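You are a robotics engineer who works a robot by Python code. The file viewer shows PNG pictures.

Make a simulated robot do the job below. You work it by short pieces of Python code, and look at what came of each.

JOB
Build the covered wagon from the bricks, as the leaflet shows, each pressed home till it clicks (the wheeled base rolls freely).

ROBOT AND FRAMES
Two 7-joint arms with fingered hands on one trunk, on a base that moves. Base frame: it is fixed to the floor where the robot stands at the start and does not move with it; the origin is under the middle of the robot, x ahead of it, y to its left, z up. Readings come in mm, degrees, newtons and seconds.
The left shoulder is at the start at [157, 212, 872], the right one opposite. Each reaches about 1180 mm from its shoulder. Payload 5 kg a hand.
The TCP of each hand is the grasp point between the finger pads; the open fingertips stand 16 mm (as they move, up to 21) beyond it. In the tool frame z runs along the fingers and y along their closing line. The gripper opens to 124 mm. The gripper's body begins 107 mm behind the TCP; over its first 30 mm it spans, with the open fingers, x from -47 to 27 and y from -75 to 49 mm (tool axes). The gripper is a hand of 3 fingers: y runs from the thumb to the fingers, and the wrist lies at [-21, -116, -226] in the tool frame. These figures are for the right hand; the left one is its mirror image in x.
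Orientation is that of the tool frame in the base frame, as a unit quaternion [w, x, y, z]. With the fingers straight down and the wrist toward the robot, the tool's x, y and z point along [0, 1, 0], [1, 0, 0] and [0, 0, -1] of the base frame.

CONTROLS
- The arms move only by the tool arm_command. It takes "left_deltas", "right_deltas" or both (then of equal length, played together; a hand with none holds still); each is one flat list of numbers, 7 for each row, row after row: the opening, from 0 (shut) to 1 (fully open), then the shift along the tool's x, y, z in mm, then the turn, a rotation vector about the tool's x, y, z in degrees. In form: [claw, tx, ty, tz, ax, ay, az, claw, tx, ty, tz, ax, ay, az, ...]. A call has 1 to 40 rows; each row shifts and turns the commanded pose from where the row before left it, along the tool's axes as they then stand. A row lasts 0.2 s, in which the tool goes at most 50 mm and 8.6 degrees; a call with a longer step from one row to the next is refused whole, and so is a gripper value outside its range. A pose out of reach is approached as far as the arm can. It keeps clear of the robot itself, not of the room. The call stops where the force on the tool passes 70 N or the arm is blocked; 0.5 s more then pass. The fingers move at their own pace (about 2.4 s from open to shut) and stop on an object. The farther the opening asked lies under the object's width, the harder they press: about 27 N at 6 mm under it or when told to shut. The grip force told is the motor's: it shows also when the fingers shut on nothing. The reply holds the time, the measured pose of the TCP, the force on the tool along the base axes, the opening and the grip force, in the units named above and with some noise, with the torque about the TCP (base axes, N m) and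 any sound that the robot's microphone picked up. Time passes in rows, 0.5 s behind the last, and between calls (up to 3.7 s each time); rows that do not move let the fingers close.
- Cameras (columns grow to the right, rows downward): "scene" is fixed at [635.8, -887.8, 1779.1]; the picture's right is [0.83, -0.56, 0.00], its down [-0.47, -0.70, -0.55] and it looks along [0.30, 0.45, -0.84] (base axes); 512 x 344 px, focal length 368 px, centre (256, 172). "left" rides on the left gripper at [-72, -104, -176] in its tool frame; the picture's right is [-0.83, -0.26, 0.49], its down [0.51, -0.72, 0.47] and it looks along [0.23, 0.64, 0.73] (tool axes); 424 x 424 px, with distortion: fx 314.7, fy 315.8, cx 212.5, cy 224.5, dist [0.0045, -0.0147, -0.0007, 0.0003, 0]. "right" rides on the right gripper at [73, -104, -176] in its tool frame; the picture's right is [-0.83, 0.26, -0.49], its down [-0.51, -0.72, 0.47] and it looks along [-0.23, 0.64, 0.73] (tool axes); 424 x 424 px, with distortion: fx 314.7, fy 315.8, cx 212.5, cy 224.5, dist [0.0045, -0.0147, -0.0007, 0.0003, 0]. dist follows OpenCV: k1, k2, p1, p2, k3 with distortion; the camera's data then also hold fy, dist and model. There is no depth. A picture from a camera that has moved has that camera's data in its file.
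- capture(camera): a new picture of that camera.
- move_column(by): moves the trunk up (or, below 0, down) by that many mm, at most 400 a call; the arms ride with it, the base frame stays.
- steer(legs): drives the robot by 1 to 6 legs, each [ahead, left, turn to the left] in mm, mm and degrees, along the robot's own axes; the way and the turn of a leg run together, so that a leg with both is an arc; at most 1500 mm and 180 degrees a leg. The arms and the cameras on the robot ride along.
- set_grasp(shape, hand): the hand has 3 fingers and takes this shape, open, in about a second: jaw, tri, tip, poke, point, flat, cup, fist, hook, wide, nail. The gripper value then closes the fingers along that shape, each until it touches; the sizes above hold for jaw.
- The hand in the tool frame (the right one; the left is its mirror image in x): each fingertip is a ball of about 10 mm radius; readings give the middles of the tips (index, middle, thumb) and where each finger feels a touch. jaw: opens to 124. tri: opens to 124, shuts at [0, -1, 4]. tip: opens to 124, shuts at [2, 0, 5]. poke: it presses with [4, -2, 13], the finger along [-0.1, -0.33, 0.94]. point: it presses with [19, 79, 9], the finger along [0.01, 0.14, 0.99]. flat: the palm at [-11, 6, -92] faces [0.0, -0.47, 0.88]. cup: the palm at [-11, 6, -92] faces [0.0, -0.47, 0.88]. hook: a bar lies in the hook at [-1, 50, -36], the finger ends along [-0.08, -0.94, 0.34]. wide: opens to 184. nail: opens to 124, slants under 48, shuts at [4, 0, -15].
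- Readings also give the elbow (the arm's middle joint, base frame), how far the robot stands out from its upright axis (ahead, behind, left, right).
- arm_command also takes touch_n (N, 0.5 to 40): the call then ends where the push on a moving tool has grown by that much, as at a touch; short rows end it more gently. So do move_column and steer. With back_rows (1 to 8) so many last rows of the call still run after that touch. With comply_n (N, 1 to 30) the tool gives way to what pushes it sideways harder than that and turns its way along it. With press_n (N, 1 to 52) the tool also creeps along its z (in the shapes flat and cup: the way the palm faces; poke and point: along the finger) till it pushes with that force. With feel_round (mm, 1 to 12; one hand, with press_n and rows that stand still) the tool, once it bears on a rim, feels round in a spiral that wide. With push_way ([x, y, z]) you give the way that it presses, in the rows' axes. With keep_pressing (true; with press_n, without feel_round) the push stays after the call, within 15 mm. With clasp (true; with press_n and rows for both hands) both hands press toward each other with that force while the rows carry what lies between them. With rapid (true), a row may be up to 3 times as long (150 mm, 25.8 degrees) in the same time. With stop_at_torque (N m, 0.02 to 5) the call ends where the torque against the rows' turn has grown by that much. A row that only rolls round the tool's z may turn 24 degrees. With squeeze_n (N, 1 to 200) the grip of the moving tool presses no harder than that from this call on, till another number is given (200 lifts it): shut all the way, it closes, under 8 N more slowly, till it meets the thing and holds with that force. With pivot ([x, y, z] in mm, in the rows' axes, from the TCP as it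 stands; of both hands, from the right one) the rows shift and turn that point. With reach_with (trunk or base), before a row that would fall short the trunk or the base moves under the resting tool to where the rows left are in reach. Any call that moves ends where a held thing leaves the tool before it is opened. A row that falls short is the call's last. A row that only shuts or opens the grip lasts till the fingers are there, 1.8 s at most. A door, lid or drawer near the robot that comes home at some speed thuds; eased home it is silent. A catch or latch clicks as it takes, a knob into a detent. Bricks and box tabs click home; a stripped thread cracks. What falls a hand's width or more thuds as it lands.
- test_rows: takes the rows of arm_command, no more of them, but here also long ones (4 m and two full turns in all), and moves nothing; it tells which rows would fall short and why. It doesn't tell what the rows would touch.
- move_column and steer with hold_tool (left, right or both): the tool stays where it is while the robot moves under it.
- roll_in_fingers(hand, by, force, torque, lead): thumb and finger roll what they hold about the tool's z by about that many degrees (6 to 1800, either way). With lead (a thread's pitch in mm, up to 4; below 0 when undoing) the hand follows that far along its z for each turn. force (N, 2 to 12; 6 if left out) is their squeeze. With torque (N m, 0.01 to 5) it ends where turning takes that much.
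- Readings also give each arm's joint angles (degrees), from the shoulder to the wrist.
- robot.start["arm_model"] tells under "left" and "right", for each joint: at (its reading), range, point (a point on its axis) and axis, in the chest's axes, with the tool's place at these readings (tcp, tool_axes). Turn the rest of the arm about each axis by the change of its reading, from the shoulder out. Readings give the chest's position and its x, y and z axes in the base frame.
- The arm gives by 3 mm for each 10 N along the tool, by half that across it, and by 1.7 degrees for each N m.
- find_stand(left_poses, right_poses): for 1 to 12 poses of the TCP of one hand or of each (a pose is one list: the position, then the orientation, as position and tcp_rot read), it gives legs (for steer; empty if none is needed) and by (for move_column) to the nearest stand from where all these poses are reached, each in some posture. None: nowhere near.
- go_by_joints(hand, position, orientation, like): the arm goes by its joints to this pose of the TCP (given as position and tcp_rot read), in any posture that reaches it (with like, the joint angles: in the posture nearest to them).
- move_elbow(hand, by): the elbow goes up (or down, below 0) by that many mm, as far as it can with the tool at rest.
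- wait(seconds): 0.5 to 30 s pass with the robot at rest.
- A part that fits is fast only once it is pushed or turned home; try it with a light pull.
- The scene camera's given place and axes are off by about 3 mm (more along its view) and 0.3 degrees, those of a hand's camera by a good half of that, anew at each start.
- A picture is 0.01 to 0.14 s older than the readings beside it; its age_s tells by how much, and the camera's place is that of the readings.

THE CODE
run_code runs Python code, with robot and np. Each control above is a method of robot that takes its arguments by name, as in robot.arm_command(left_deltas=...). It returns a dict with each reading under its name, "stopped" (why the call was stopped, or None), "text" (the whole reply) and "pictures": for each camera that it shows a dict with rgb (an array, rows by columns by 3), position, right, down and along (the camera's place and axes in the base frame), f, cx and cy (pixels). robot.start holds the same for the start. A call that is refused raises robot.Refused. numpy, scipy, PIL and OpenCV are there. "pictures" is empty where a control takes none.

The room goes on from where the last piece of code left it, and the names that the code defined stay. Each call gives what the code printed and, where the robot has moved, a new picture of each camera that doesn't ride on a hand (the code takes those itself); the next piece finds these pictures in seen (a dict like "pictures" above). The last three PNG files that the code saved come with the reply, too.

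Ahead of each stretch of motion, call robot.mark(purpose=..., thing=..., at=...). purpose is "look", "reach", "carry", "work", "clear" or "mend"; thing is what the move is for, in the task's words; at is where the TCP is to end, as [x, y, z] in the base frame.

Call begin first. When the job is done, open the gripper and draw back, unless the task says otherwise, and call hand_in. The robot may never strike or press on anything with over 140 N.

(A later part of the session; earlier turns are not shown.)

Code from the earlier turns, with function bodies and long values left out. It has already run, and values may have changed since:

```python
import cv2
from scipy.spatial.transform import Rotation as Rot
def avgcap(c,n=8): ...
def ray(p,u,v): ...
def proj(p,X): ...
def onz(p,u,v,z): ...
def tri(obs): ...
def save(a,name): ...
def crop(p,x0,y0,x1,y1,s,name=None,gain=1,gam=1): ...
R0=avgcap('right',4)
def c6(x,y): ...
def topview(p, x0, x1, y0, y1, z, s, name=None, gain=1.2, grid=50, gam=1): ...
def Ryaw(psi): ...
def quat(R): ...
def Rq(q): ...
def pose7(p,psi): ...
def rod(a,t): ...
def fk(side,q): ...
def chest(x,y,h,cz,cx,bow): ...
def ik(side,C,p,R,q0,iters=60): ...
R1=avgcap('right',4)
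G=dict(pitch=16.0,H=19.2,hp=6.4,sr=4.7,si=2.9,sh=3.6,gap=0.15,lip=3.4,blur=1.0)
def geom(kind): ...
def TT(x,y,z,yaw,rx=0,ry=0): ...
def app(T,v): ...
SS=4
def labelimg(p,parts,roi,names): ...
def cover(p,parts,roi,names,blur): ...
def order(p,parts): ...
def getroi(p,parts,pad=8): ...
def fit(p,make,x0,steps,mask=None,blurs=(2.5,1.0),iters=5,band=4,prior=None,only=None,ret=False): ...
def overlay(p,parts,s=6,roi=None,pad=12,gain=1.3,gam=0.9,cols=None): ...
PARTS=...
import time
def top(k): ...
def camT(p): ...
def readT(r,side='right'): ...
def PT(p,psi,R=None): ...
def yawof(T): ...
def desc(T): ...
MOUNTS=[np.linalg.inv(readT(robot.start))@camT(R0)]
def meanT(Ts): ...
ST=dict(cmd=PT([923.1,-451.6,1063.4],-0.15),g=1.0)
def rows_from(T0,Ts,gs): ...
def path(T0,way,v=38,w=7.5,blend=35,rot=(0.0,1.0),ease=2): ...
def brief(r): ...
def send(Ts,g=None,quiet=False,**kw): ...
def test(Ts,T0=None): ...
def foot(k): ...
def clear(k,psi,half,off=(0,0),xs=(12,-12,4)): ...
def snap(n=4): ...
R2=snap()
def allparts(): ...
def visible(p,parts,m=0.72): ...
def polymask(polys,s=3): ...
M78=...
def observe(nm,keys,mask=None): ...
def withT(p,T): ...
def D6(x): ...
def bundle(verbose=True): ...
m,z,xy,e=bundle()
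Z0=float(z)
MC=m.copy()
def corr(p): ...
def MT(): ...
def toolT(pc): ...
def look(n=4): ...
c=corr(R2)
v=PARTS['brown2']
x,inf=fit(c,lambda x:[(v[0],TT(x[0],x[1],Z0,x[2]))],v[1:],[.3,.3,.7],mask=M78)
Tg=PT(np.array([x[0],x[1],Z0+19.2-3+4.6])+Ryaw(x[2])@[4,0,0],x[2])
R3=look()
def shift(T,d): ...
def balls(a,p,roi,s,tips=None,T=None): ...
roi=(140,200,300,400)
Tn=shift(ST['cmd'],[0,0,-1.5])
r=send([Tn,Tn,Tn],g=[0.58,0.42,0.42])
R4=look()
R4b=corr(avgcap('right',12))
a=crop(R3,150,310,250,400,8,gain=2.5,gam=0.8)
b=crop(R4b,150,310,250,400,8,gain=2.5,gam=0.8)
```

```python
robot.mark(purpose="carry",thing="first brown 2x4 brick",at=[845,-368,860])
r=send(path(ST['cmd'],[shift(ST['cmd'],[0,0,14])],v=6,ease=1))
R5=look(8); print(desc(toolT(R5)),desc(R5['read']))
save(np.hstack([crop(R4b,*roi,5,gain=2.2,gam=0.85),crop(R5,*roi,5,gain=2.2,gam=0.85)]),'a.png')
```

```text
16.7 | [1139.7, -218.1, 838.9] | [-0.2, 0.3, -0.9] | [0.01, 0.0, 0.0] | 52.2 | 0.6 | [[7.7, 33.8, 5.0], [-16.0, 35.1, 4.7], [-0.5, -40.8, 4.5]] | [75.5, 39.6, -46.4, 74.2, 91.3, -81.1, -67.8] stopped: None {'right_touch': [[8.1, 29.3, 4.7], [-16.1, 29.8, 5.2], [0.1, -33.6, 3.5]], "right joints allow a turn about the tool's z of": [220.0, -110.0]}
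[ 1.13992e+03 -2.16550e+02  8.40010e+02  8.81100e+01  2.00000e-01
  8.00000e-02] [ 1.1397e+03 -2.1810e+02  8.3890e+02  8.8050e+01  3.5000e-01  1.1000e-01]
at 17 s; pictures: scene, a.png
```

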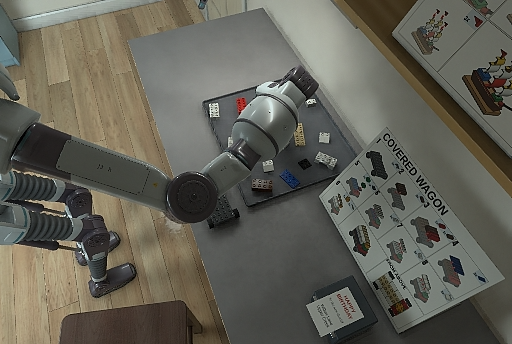

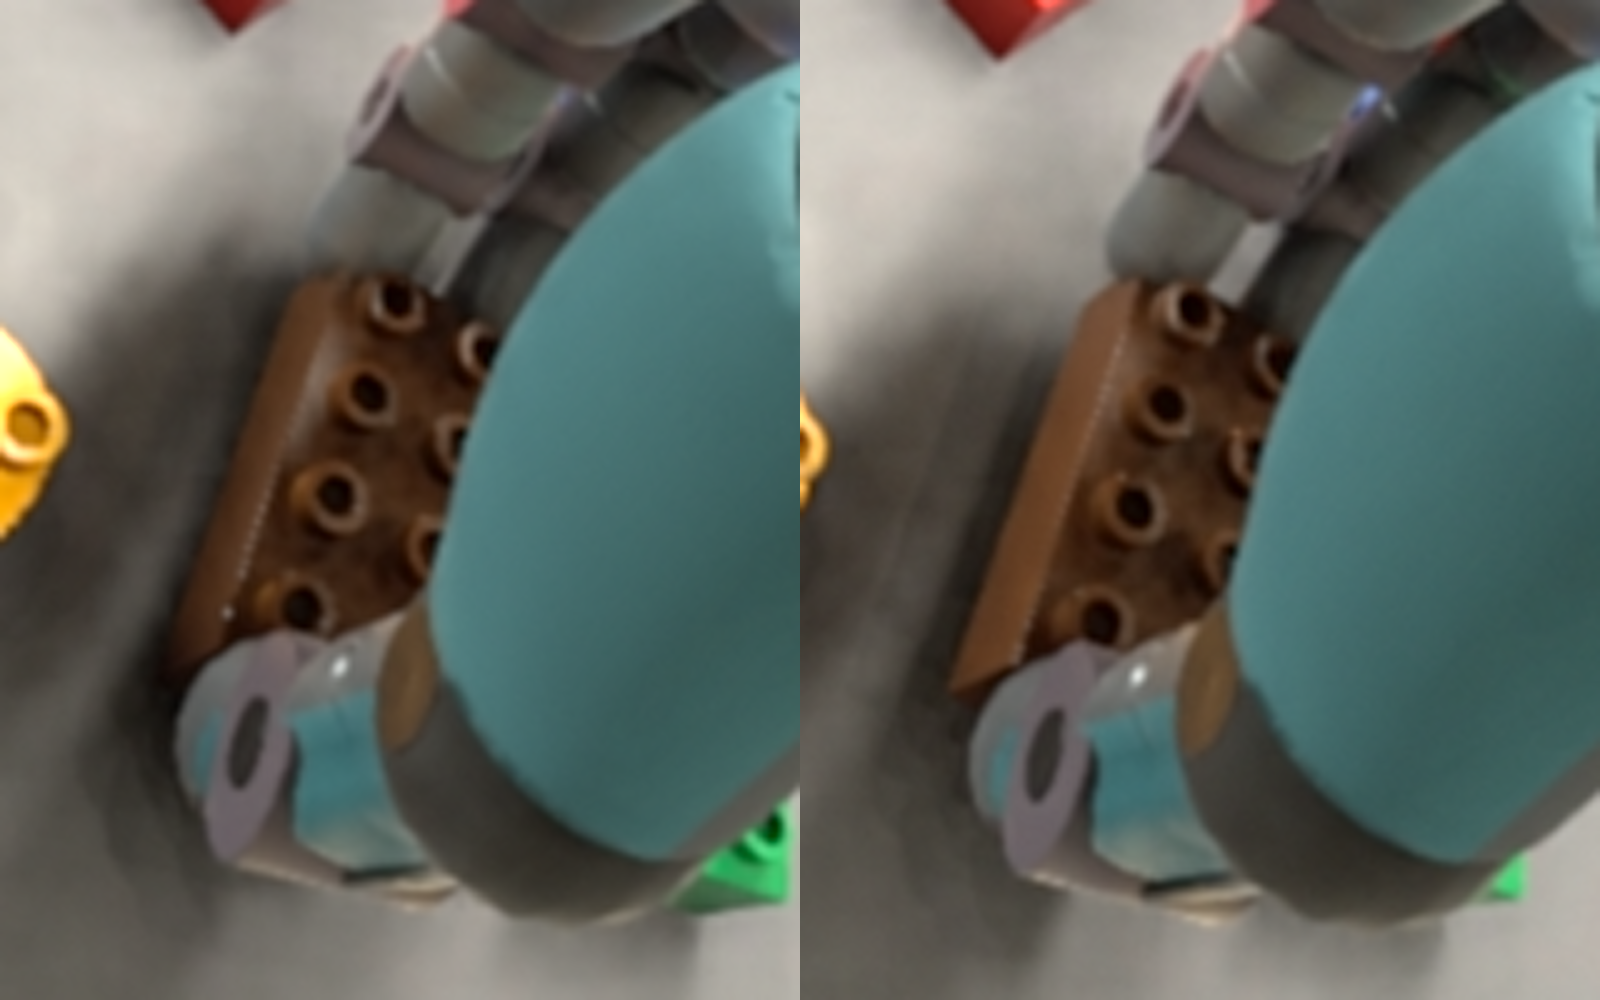

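```python
r=send([ST['cmd']],g=0.0)
R6=look(8)
save(np.hstack([crop(R5,*roi,5,gain=2.2,gam=0.85),crop(R6,*roi,5,gain=2.2,gam=0.85)]),'a.png')
```

```text
17.2 | [1139.7, -218.0, 838.8] | [0.4, -0.2, -0.7] | [-0.02, 0.02, 0.0] | 50.8 | 26.6 | [[9.0, 33.5, 4.8], [-15.9, 33.5, 4.9], [0.1, -37.9, 3.1]] | [75.5, 39.6, -46.4, 74.2, 91.3, -81.1, -67.8] stopped: None {'left_mean force': [0.12, 0.25, -0.14], 'right_mean force': [0.06, -0.37, -0.39], 'right_touch': [[9.0, 29.9, 4.7], [-15.3, 30.1, 5.0], [-0.3, -33.1, 2.7]], "right joints allow a turn about the tool's z of": [220.0, -110.0]}
at 17 s; pictures: scene, a.png
```

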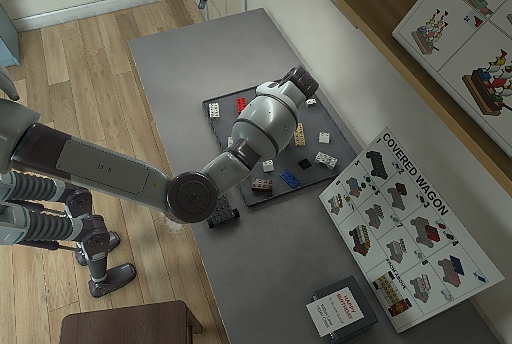

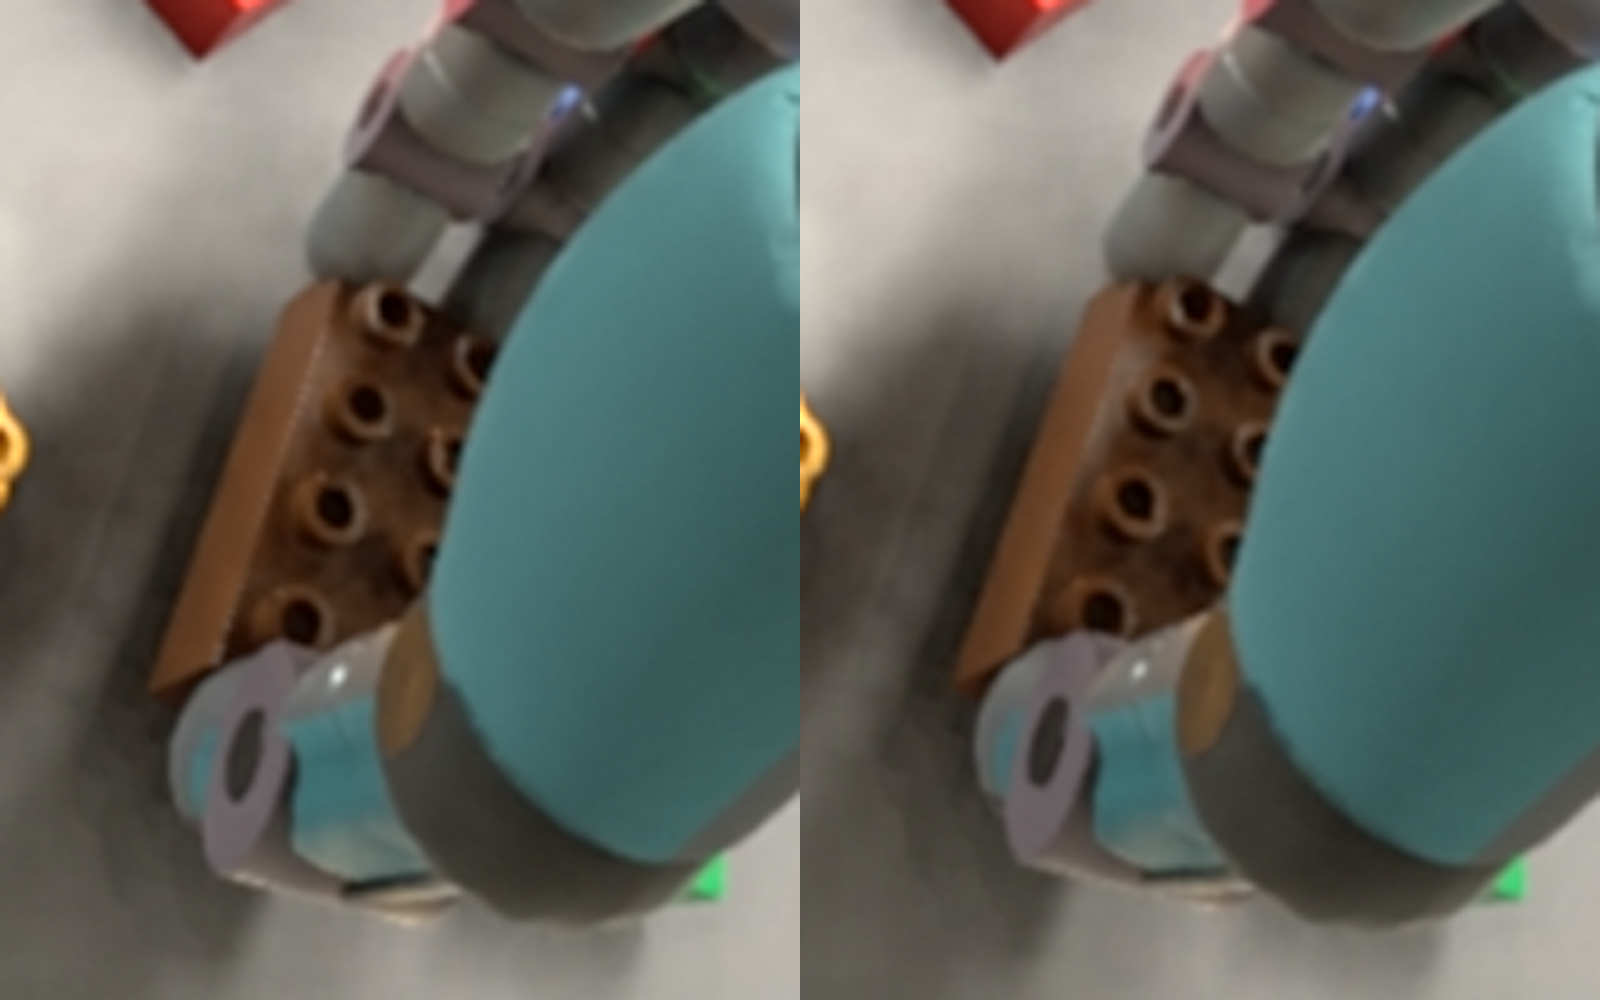

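```python
M64=polymask([[(1272,470),(960,370),(860,395),(740,490),(640,640),(590,740),(595,775),(650,772),(690,795),(712,805),(684,870),(668,945),(630,968),(590,972),(545,985),(515,1020),(520,1090),(550,1125),(700,1160),(800,1165),(1070,930),(1272,1230)]])
def heldT(x): # pose of the part in the tool frame; x = dx,dy,z of its bottom,yaw,rx,ry
    F=np.eye(4); F[:3,:3]=Ryaw(0).T; return F@TT(-0*x[0],0,0,0)@TT(x[1],x[0],-x[2],x[3],x[4],x[5])
def fitheld(p,kind,x0,mask,prior=(2,1,1,3,2,2),**kw):
    Tt=toolT(p); return fit(p,lambda x:[(kind,Tt@heldT(x))],x0,[.25,.25,.25,.6,1,.6],mask=mask,prior=prior,**kw)
for p in(R5,R6):
    h,inf=fitheld(p,'b24',[-4,-1.6,22,0,0,0],M64,prior=(3,3,3,3,3,3),ret=True); print(h.round(2),inf['sd'],inf['rms'])
a=overlay(R6,[('b24',toolT(R6)@heldT(h))],6,roi=roi,gain=2); a[~cv2.resize(M64[roi[1]:roi[3],roi[0]:roi[2]].astype(np.uint8),None,fx=6,fy=6,interpolation=0).astype(bool)]//=2; save(a,'a.png')
o=[]
for p in(corr(R0),corr(R1)):
    x,inf=fit(p,lambda x:[('base',TT(x[0],x[1],828,x[2]))],[827.5,-401,-100],[.5,.5,.5],blurs=(1.5,1),band=1,iters=8); print(x.round(2),inf['rms'])
    o.append((p,*proj(p,[x[0],x[1],828+6.4+3])))
save(overlay(p,[('base',TT(x[0],x[1],828,x[2]))],8,gain=1.6),'b.png'); print(tri(o))
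```

```text
[-5.34  1.61 26.25  1.2   2.03 -1.42] [0.25 0.26 0.31 0.21 0.51 0.32] 4.7
[-4.46 -0.61 22.44  0.1   0.38  1.12] [0.25 0.25 0.3  0.2  0.52 0.31] 4.5
[ 826.43 -401.82  -99.79] 8.1
[ 828.21 -401.25  -99.94] 7.6
(array([ 828.27474519, -401.58088386,  835.32464461]), [array([-0.1, -0.1]), array([0.2, 0.1])])
at 17 s; pictures: a.png, b.png
```

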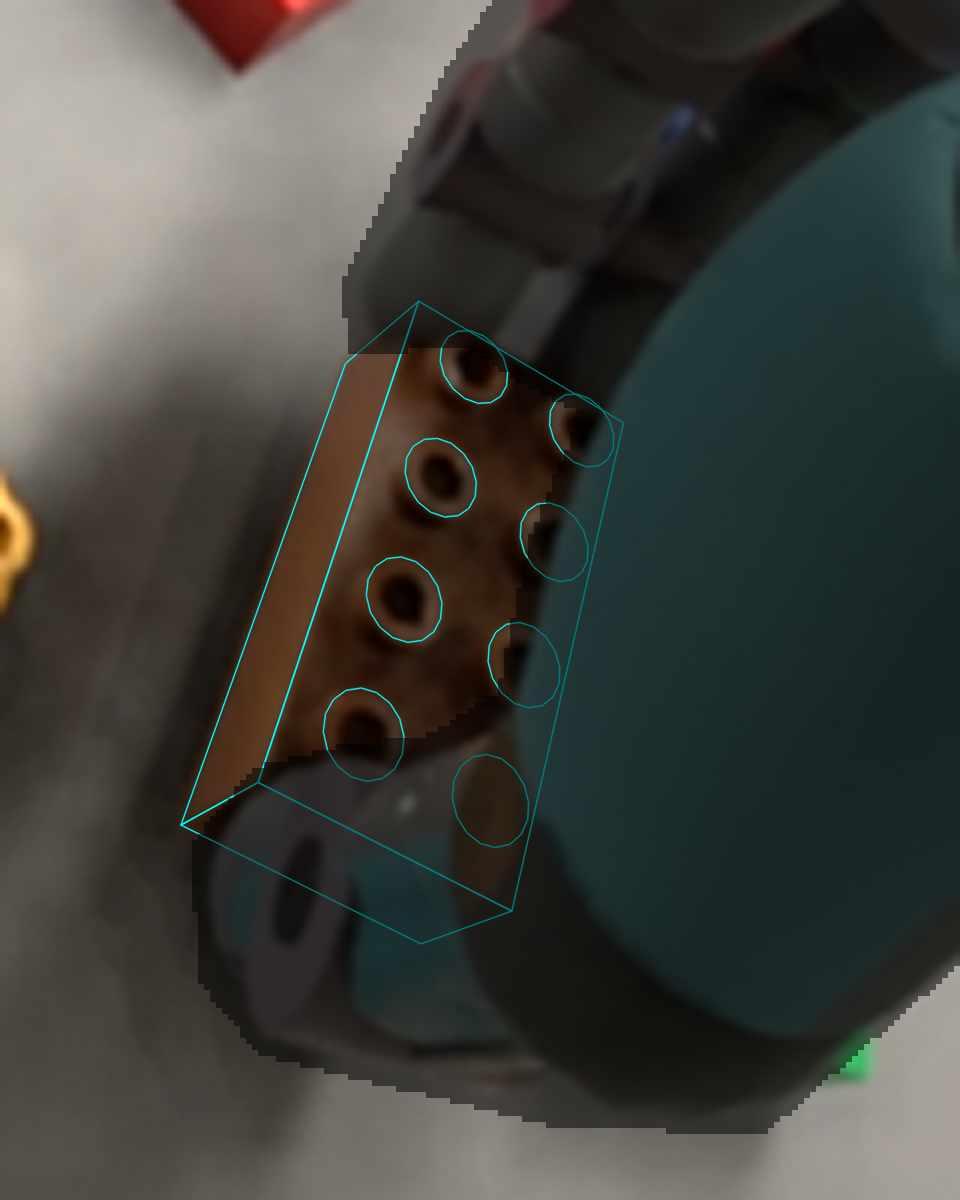

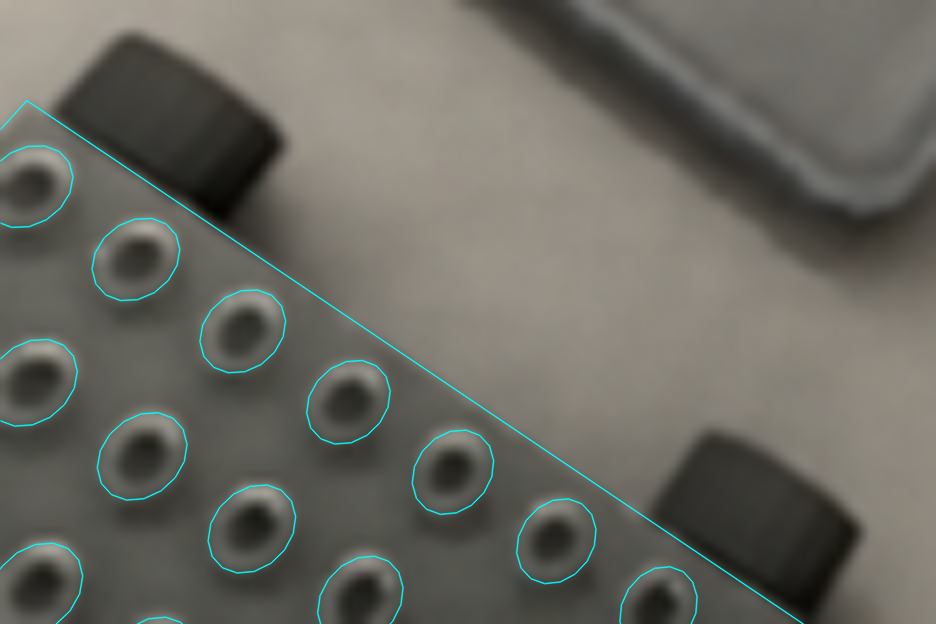

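```python
WG=np.array([828.3,-401.5,826.0,-99.9])
def WT(w=None): return TT(*(WG if w is None else w))
HP,HB=6.4,19.2
BUILT=[('base',np.eye(4))]
def wagon(w=None): return [(k,WT(w)@T) for k,T in BUILT]
slot=TT(-32,16,HP,180); H=np.array([-4.3,-1.2,21.6,0.1,0,0])
def tool_for(slot,h,up=0,w=None): return shift(WT(w)@slot@np.linalg.inv(heldT(h)),[0,0,up])
ST['cmd']=toolT(R6); T1=tool_for(slot,H,24); print(desc(T1))
p0=ST['cmd'][:3,3]; p1=T1[:3,3]
Ts=path(ST['cmd'],[[p0[0],p0[1],905],[p1[0],p1[1],905],T1],blend=45); print(len(Ts),test(Ts))
robot.mark(purpose="carry",thing="first brown 2x4 brick",at=tool_for(slot,H)[:3,3].round().tolist())
r=send(Ts)
R7=look(8); print(desc(toolT(R7)),desc(R7['read']))
save(overlay(R7,wagon()+[('b24',toolT(R7)@heldT(H))],5,roi=(60,200,300,424),gain=1.6,cols=[(0,255,255),(255,255,0)]),'a.png')
crop(R7,60,200,300,424,5,'b.png',1.6,0.9)
```

```text
[ 845.54 -370.8   878.     80.      0.      0.  ]
13 every row is in reach
right fingertips at the last pose, as now bent (base frame): [[841.0, -335.0, 872.0], [865.0, -339.0, 872.0], [837.0, -407.0, 874.0]]
20.3 | [843.9, -371.9, 875.0] | [0.3, 0.1, -0.6] | [0.01, -0.01, -0.01] | 48.8 | 26.8 | [[9.0, 33.5, 4.8], [-15.9, 33.5, 4.9], [0.1, -37.9, 3.1]] | [39.1, 87.8, -34.2, 115.8, 114.8, -54.1, -68.3] stopped: None {'right_touch': [[9.6, 30.8, 5.2], [-16.5, 29.7, 4.9], [0.3, -34.0, 2.7]], "right joints allow a turn about the tool's z of": [30.0, -150.0]}
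[ 8.4657e+02 -3.7177e+02  8.7466e+02  8.0060e+01  9.0000e-02  1.7000e-01] [ 8.439e+02 -3.719e+02  8.750e+02  8.002e+01  1.400e-01  3.300e-01]
at 20 s; pictures: scene, a.png, b.png
```

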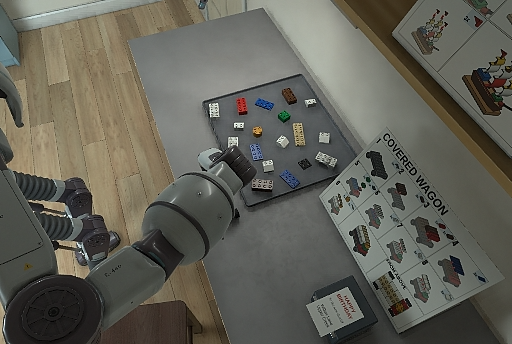

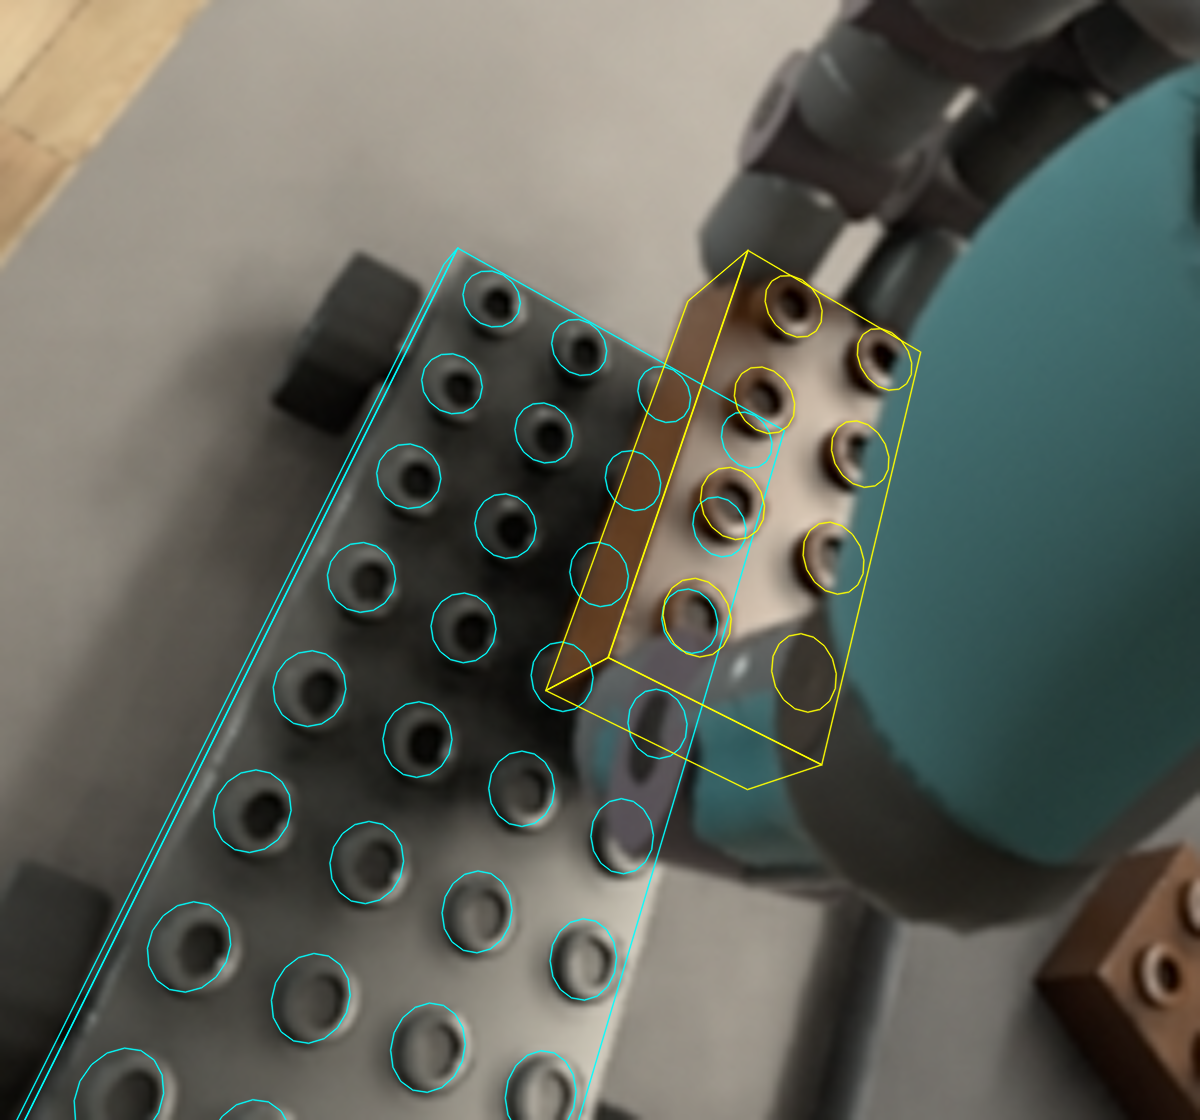

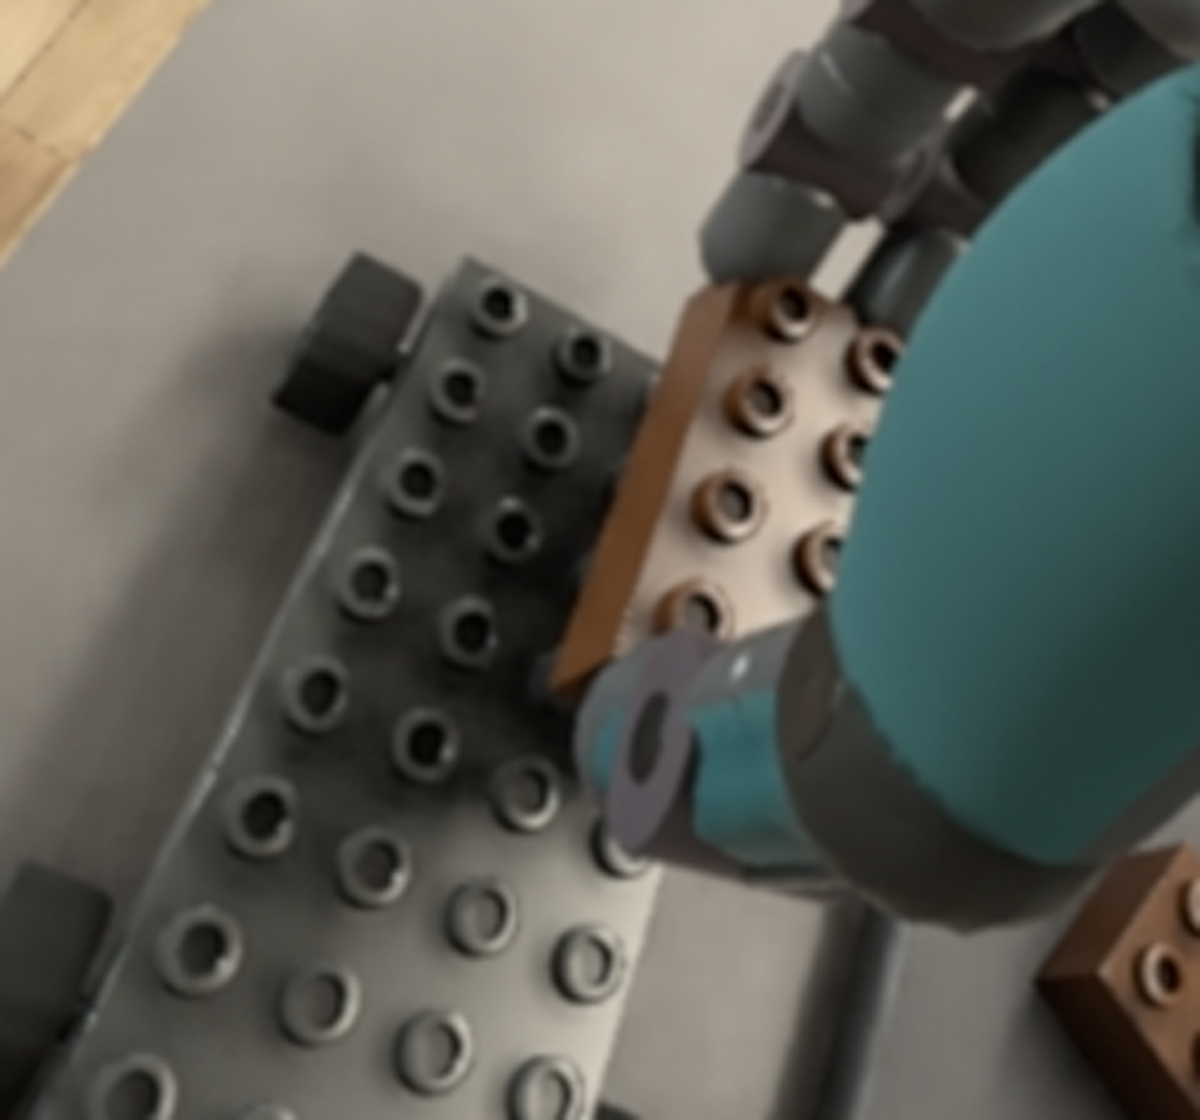

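```python
import scipy.sparse as sp
_ang=np.linspace(0,2*np.pi,24,endpoint=False); _c=np.stack([np.cos(_ang),np.sin(_ang),0*_ang],1)
def labelimg(p,parts,roi,names):
    x0,y0,x1,y1=roi; L=np.zeros(((y1-y0)*SS,(x1-x0)*SS),np.uint8); o=np.array(p['position'])
    def px(V): return np.round((((proj(p,V)-[x0,y0])+0.5)*SS-0.5)*16).astype(np.int32)
    def cid(k): return names.setdefault(k,len(names)+1)
    for idx,(kind,T) in parts:
        F,st=geom(kind); ol=T[:3,:3].T@(o-T[:3,3])
        for v,n,c in F:
            if (ol-v[0])@n>0: cv2.fillPoly(L,[px(app(T,v))],cid((idx,c)),8,4)
        st=st[np.argsort(-np.linalg.norm(st-ol,axis=1))]; up=np.array([0,0,G['sh']])
        B=px(app(T,st[:,None]+_c*G['sr'])); U=px(app(T,st[:,None]+_c*G['sr']+up)); I=px(app(T,st[:,None]+_c*G['si']+up)); Fl=px(app(T,st[:,None]+_c*G['si']))
        k=[cid((idx,c)) for c in('ss','sr','sh','sf')]
        for b,u,i,f in zip(B,U,I,Fl):
            cv2.fillConvexPoly(L,cv2.convexHull(np.vstack([b,u])),k[0],8,4); cv2.fillConvexPoly(L,u,k[1],8,4); cv2.fillConvexPoly(L,i,k[2],8,4)
            ar,q=cv2.intersectConvexConvex(cv2.convexHull(i.astype(np.float32)),cv2.convexHull(f.astype(np.float32)))
            if ar>0 and q is not None and len(q)>2: cv2.fillConvexPoly(L,np.round(q).astype(np.int32),k[3],8,4)
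    return L
def rbf(xx,yy,wt,sp_):
    sel=wt>0.3
    if sel.sum()<4: return np.ones((len(xx),1))
    cells=np.unique(np.stack([np.round(xx[sel]/sp_),np.round(yy[sel]/sp_)],1),axis=0)*sp_
    B=np.exp(-((xx[:,None]-cells[:,0])**2+(yy[:,None]-cells[:,1])**2)/(2*(0.65*sp_)**2))+1e-9
    return (B/B.sum(1,keepdims=True)).astype(np.float32)
def fit(p,make,x0,steps,mask=None,blurs=(2.0,1.0),iters=5,band=4,prior=None,only=None,ret=False,spc=20,xprior=None):
    x=np.array(x0,float); steps=np.array(steps,float); xi=x.copy() if xprior is None else np.array(xprior,float); b0=G['blur'] if 'dist' in p else 0.5
    for bl in blurs:
        bl=max(bl,b0) if bl>1.0 else b0
        pr=make(x); roi=getroi(p,pr if only is None else [pr[i] for i in only],int(6+3*bl)); a,b,c,d=roi
        I=np.sqrt(np.clip(p['rgb'].astype(np.float32),0,255)+10)*16 if False else p['rgb'].astype(np.float32)
        if bl>b0: I=cv2.GaussianBlur(I,(0,0),np.sqrt(bl*bl-b0*b0))
        I=I[b:d,a:c]; names={}; od=[i for i,_ in order(p,pr)]
        def cv(x):
            pr=make(x); return cover(p,[(i,pr[i]) for i in od],roi,names,bl)
        for it in range(iters):
            C=cv(x); inv={v:k for k,v in names.items()}; inv[0]=(-1,'bg')
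            fg=sum(v for k,v in C.items() if k and (only is None or inv[k][0] in only))
            if np.isscalar(fg): return x,dict(rms=999,n=0,sd=np.full(len(x),99.))
            rr=int(band+bl); W=cv2.dilate((fg>0.5).astype(np.uint8),cv2.getStructuringElement(cv2.MORPH_ELLIPSE,(2*rr+1,2*rr+1)))>0
            if mask is not None: W&=mask[b:d,a:c]
            if W.sum()<30: return x,dict(rms=999,n=0,sd=np.full(len(x),99.))
            yy,xx=np.nonzero(W); keys=[k for k in C if C[k][W].sum()>1.5]; cw={k:C[k][W] for k in keys}
            bas={k:rbf(xx,yy,cw[k],spc*(1 if inv[k][1] in('top','bg') else 1.8)) for k in keys}
            A=np.hstack([cw[k][:,None]*bas[k] for k in keys]).astype(np.float32); y=I[W]; w=np.ones(len(y),np.float32); n=A.shape[1]
            Rg=1e-3*np.eye(n); i=0
            for k in keys:
                m=bas[k].shape[1]; Rg[i:i+m,i:i+m]+=0.15*(np.eye(m)-1/m); i+=m
            for j in range(3):
                AW=(A*w[:,None]).T; Ai=np.linalg.inv((AW@A).astype(float)+Rg); co=Ai@(AW@y); res=y-A@co; e=np.linalg.norm(res,axis=1)
                sc=max(np.median(e)*2.5,5); 
                if j<2: w=(1/(1+(e/sc)**2)).astype(np.float32)
            col={};i=0
            for k in keys: m=bas[k].shape[1]; col[k]=bas[k]@co[i:i+m]; i+=m
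            fitd=A@co
            def syn(C): return sum(C[k][W][:,None]*col.get(k,fitd) for k in C)
            J=[]
            for j in range(len(x)):
                dx=np.zeros(len(x)); dx[j]=steps[j]*bl; J.append((syn(cv(x+dx))-syn(cv(x-dx)))/(2*dx[j]))
            J=np.stack([(j-A@(Ai@(AW@j.astype(np.float32))).astype(np.float32)).ravel() for j in J],1); w3=np.repeat(w,3)
            s2=(w3*res.ravel()**2).sum()/w3.sum()*30
            H0=(J*w3[:,None]).T@J/s2+1e-6*np.eye(len(x)); g=(J*w3[:,None]).T@res.ravel()/s2; Hh=H0
            if prior is not None:
                pw=1/np.array(prior,float)**2; Hh=H0+np.diag(pw); g=g+pw*(xi-x)
            dx=np.linalg.solve(Hh,g)*1.2; m=np.abs(dx/steps).max(); dx*=min(1,5*bl/max(m,1e-9)); x=x+dx
            if m<0.15*bl: break
    info=dict(rms=round(float(np.sqrt((res**2).mean())),1),n=int(W.sum()),sd=np.sqrt(np.diag(np.linalg.inv(Hh))).round(2),H=H0)
    if ret:
        S=I.copy(); S[W]=fitd; info['pair']=np.hstack([I,S])
    return x,info
def partmask(p,parts,grow=3):
    L=labelimg(p,list(enumerate(parts)),(0,0,424,424),{}); m=cv2.resize((L>0).astype(np.float32),(424,424),interpolation=cv2.INTER_AREA)>0.2
    return cv2.dilate(m.astype(np.uint8),cv2.getStructuringElement(cv2.MORPH_ELLIPSE,(2*grow+1,2*grow+1)))==0
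def wheelmask(p,w=None):
    m=np.ones((424,424),np.uint8)
    for sx in(-1,1):
        for sy in(-1,1):
            V=np.array([[sx*49+15*np.cos(t),sy*yy,-10+15*np.sin(t)] for t in _ang for yy in(33,50)]); X=app(WT(w),V)
            if ((X-p['position'])@p['along']).min()<40: continue
            uv=proj(p,X)
            if np.abs(uv-212).max()<420: cv2.fillConvexPoly(m,cv2.convexHull(np.round(uv).astype(np.int32)),0)
    return (m>0)|~partmask(p,wagon(w),1)
t0=time.time()
mk=M64&partmask(R7,[('b24',toolT(R7)@heldT(H))])&wheelmask(R7)
w,inf=fit(R7,lambda x:wagon(x),WG,[.25,.25,.25,.3],mask=mk,ret=True); print(w.round(2),inf['sd'],inf['rms'],time.time()-t0)
save(cv2.resize(inf['pair']*1.7,None,fx=5,fy=5,interpolation=cv2.INTER_CUBIC),'a.png')
w6,inf=fit(R7,lambda x:wagon(x),list(w)+[0,0],[.25,.25,.25,.3,.5,.3],mask=mk,blurs=(1,)); print(w6.round(2),inf['sd'],inf['rms'])
for p in(R6,R7):
    h,inf=fitheld(p,'b24',H,M64,prior=(3,3,3,3,3,3),ret=True); print(h.round(2),inf['sd'],inf['rms'])
save(cv2.resize(inf['pair']*1.4,None,fx=8,fy=8,interpolation=cv2.INTER_CUBIC),'b.png')
```

```text
[ 829.79 -401.6   825.55  -99.97] [0.04 0.03 0.11 0.04] 6.6 4.142524003982544
[ 8.2986e+02 -4.0166e+02  8.2568e+02 -1.0002e+02  5.1000e-01 -5.0000e-01] [0.06 0.04 0.11 0.04 0.15 0.11] 6.4
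[-4.9  -0.28 22.89  0.32  0.73  0.95] [0.11 0.23 0.3  0.17 0.29 0.31] 3.0
[-3.61 -2.58 19.54  0.14  0.04  0.93] [0.15 0.2  0.3  0.16 0.35 0.27] 9.0
at 20 s; pictures: a.png, b.png
```

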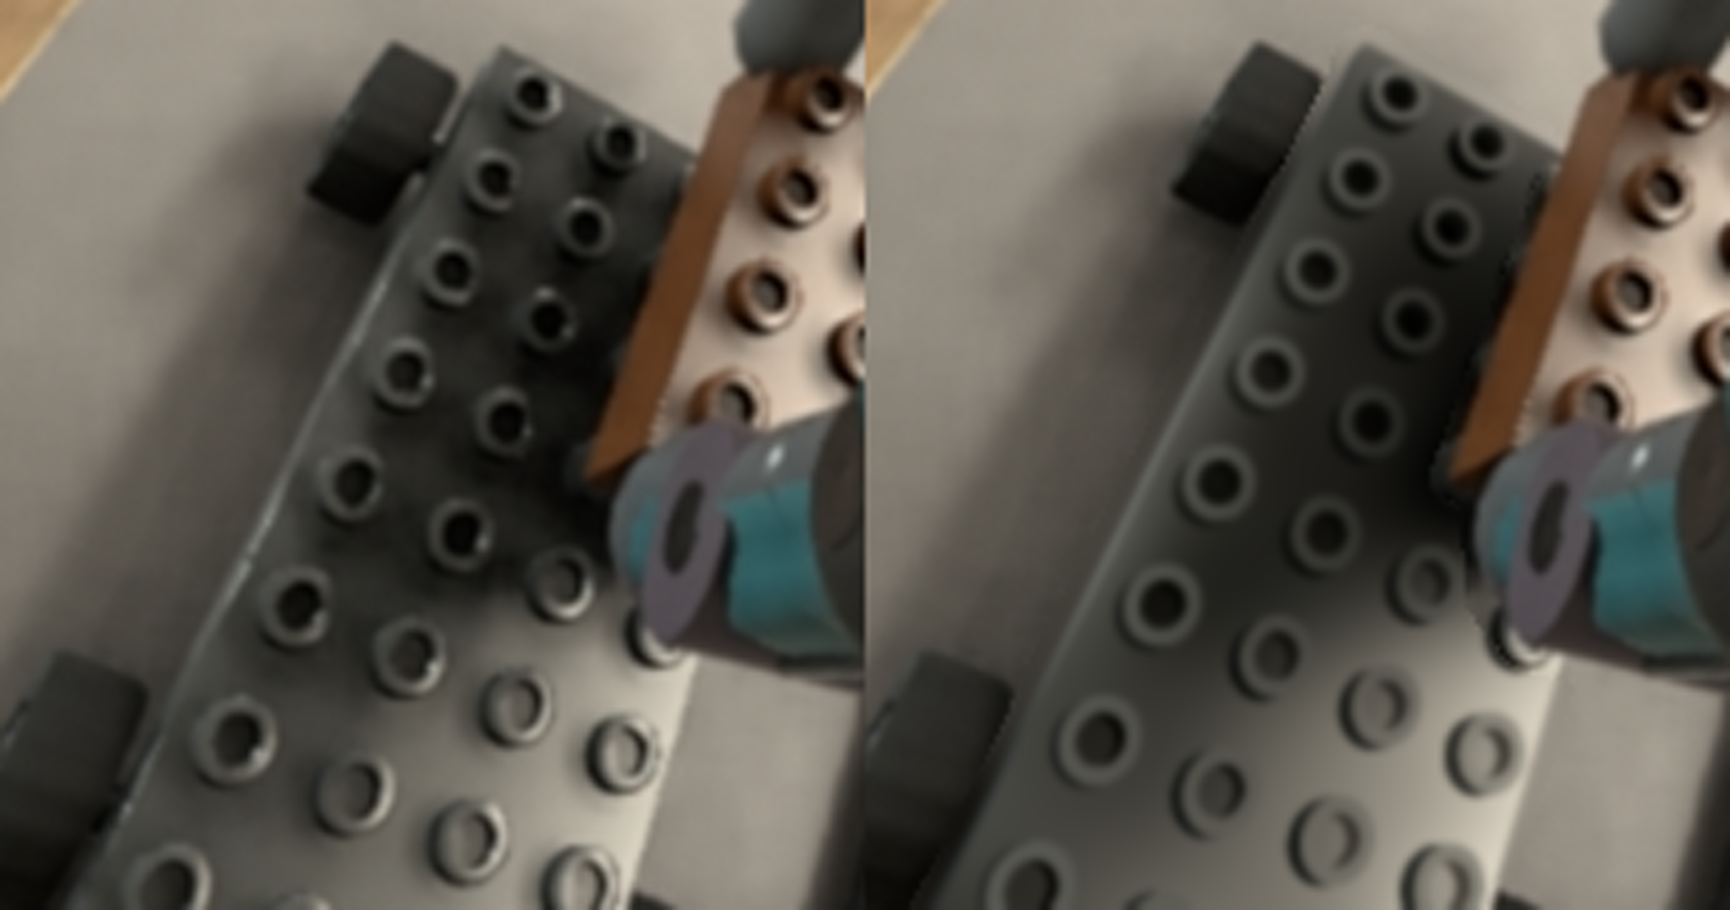

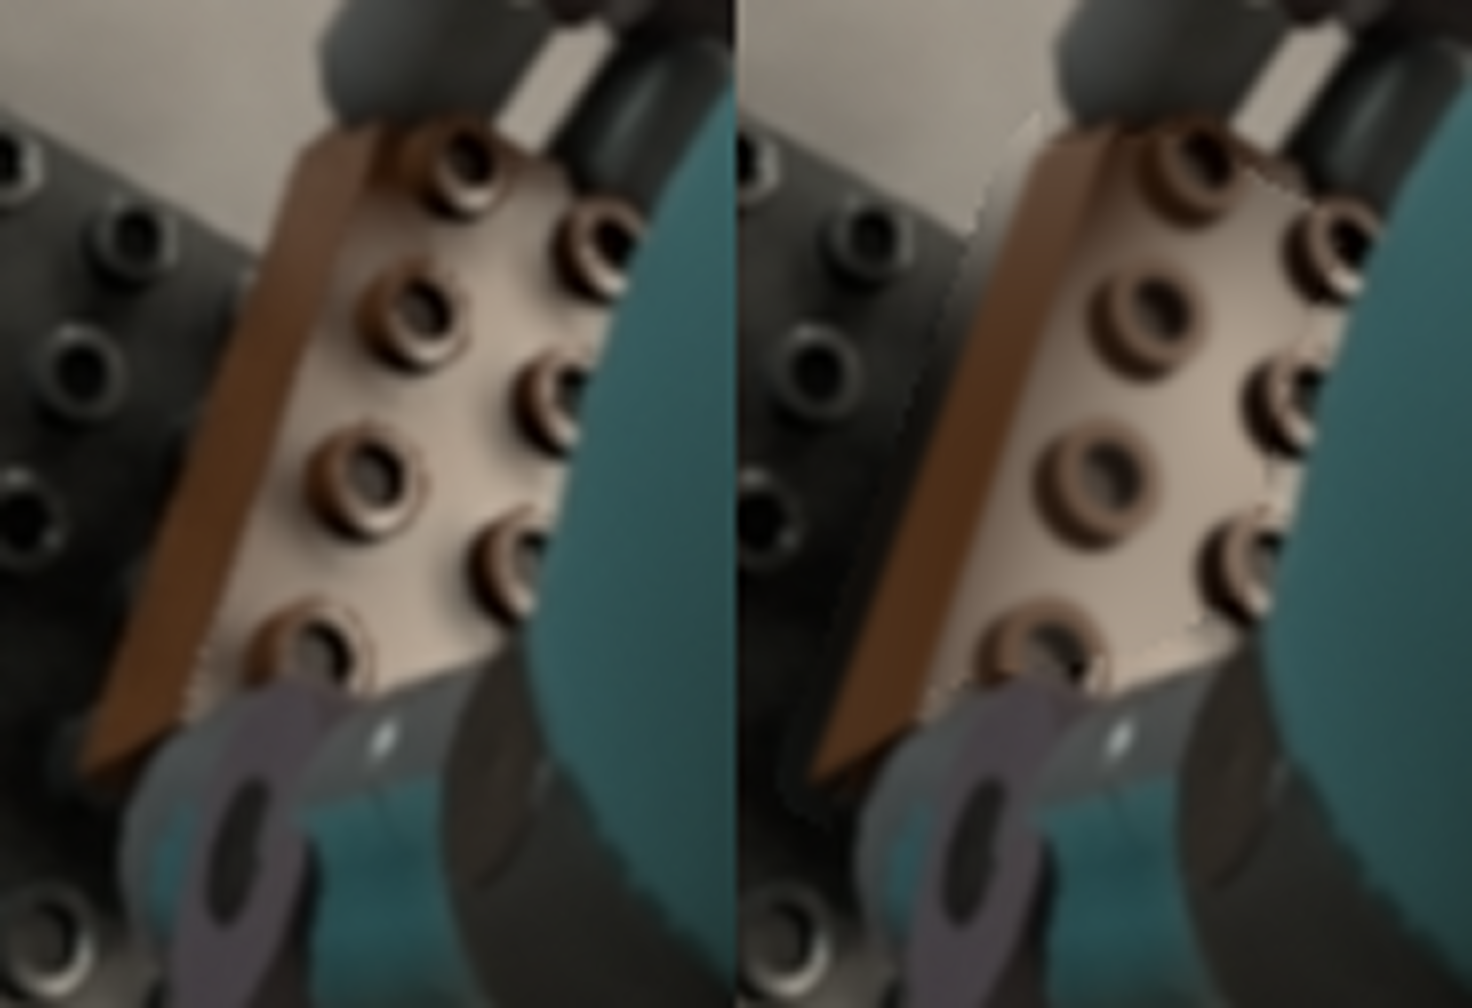

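```python
WG=w.copy()
H,inf=fitheld(R7,'b24',[-4.3,-1.55,21.3,0.2,0.3,0.9],M64,prior=(3,.1,.2,1,.5,.5)); print(H.round(2))
ST['cmd']=toolT(R7); T1=tool_for(slot,H,7.5); print(desc(ST['cmd']),desc(T1))
r=send(path(ST['cmd'],[T1],v=8,ease=1))
R8=look(8); print(desc(toolT(R8)),desc(R8['read']))
def rel(p,slot,h,w):
    D=np.linalg.inv(WT(w))@toolT(p)@heldT(h); S=slot
    return np.r_[D[:3,3]-S[:3,3],np.degrees(Rot.from_matrix(D[:3,:3]@S[:3,:3].T).as_rotvec())].round(2)
def fitwagon(p,mask,held=None,prior=(3,3,.4,1),**kw):
    mk=mask&wheelmask(p)
    if held: mk=mk&partmask(p,[(held[0],toolT(p)@heldT(held[1]))])
    return fit(p,lambda x:wagon(x),WG,[.25,.25,.25,.3],mask=mk,prior=prior,**kw)
h,inf=fitheld(R8,'b24',H,M64,prior=(3,.1,.2,1,.5,.5)); print(h.round(2))
w,inf=fitwagon(R8,M64,('b24',h)); print(w.round(2),inf['sd'],inf['rms'],'rel',rel(R8,slot,h,w))
def show(p,held,w=None,name='a.png',roi=(90,200,290,400),s=6,gain=1.6,extra=[]):
    parts=wagon(w)+extra+([(held[0],toolT(p)@heldT(held[1]))] if held else [])
    save(overlay(p,parts,s,roi=roi,gain=gain,cols=[(0,255,255)]*(len(parts)-1)+[(255,255,0)]),name)
show(R8,('b24',h),w)
```

```text
[-4.22 -1.48 21.24  0.26  0.23  0.54]
[ 8.4657e+02 -3.7177e+02  8.7466e+02  8.0060e+01  9.0000e-02  1.7000e-01] [ 8.4709e+02 -3.7083e+02  8.6069e+02  7.9770e+01 -5.4000e-01 -2.3000e-01]
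21.4 | [843.7, -370.0, 863.0] | [-0.2, -0.3, -0.1] | [0.03, 0.01, -0.01] | 48.8 | 27.0 | [[9.0, 33.5, 4.8], [-15.9, 33.5, 4.9], [0.1, -37.9, 3.1]] | [38.0, 87.6, -34.9, 115.6, 115.2, -51.9, -69.6] stopped: None {'right_touch': [[8.7, 29.9, 4.4], [-15.5, 30.0, 5.1], [0.0, -34.0, 2.6]], "right joints allow a turn about the tool's z of": [30.0, -150.0]}
[ 8.4430e+02 -3.6972e+02  8.6244e+02  7.9620e+01 -7.7000e-01 -2.7000e-01] [ 8.437e+02 -3.700e+02  8.630e+02  7.956e+01 -7.300e-01 -3.900e-01]
[-4.21 -1.44 21.19  0.45  0.32  0.46]
[ 828.91 -401.97  825.87  -99.76] [0.04 0.03 0.08 0.03] 7.0 rel [-1.18 -1.99  8.98 -0.04  0.31 -0.17]
at 21 s; pictures: scene, a.png
```

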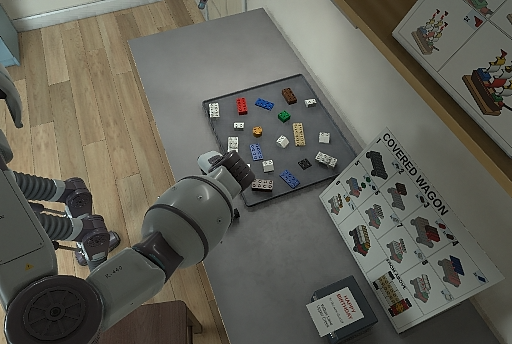

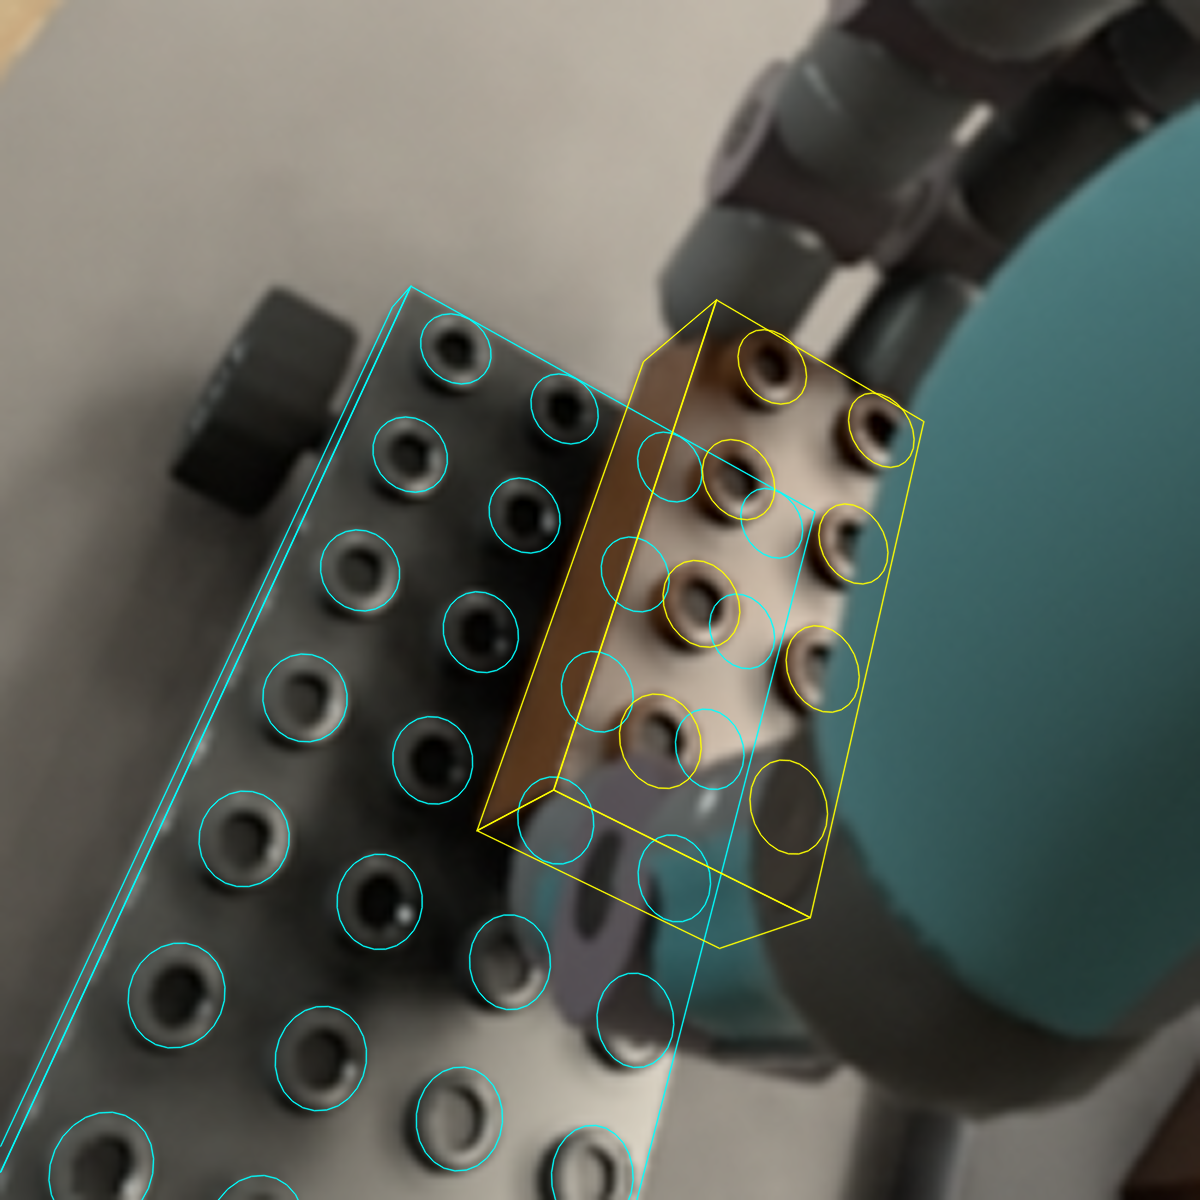

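```python
WG=w.copy(); H=h.copy()
ST['cmd']=toolT(R8); T1=tool_for(slot,H,5.8); print(desc(ST['cmd']),desc(T1))
r=send([T1,T1])
R9=look(8); print(desc(toolT(R9)),desc(R9['read']))
w,inf=fitwagon(R9,M64,('b24',H),blurs=(1.5,1)); print(w.round(2),inf['sd'],inf['rms'],'rel',rel(R9,slot,H,w))
```

```text
[ 8.4430e+02 -3.6972e+02  8.6244e+02  7.9620e+01 -7.7000e-01 -2.7000e-01] [ 8.4606e+02 -3.7112e+02  8.5925e+02  7.9790e+01 -4.6000e-01 -3.1000e-01]
22.2 | [846.3, -369.7, 858.8] | [0.1, -0.2, -0.1] | [-0.02, -0.01, -0.01] | 48.8 | 27.0 | [[9.0, 33.5, 4.8], [-15.9, 33.5, 4.9], [0.1, -37.9, 3.1]] | [38.1, 87.2, -34.8, 115.5, 114.0, -52.1, -69.0] stopped: None {'right_touch': [[9.2, 30.1, 4.7], [-15.7, 29.6, 4.9], [-0.3, -34.2, 3.6]], "right joints allow a turn about the tool's z of": [30.0, -150.0]}
[ 8.4641e+02 -3.7051e+02  8.5997e+02  7.9680e+01 -2.8000e-01 -4.6000e-01] [ 8.463e+02 -3.697e+02  8.588e+02  7.967e+01 -2.700e-01 -4.400e-01]
[ 829.31 -401.59  826.27  -99.78] [0.04 0.03 0.08 0.04] 7.5 rel [-0.16 -0.06  6.13  0.15 -0.19 -0.09]
at 22 s; pictures: scene
```

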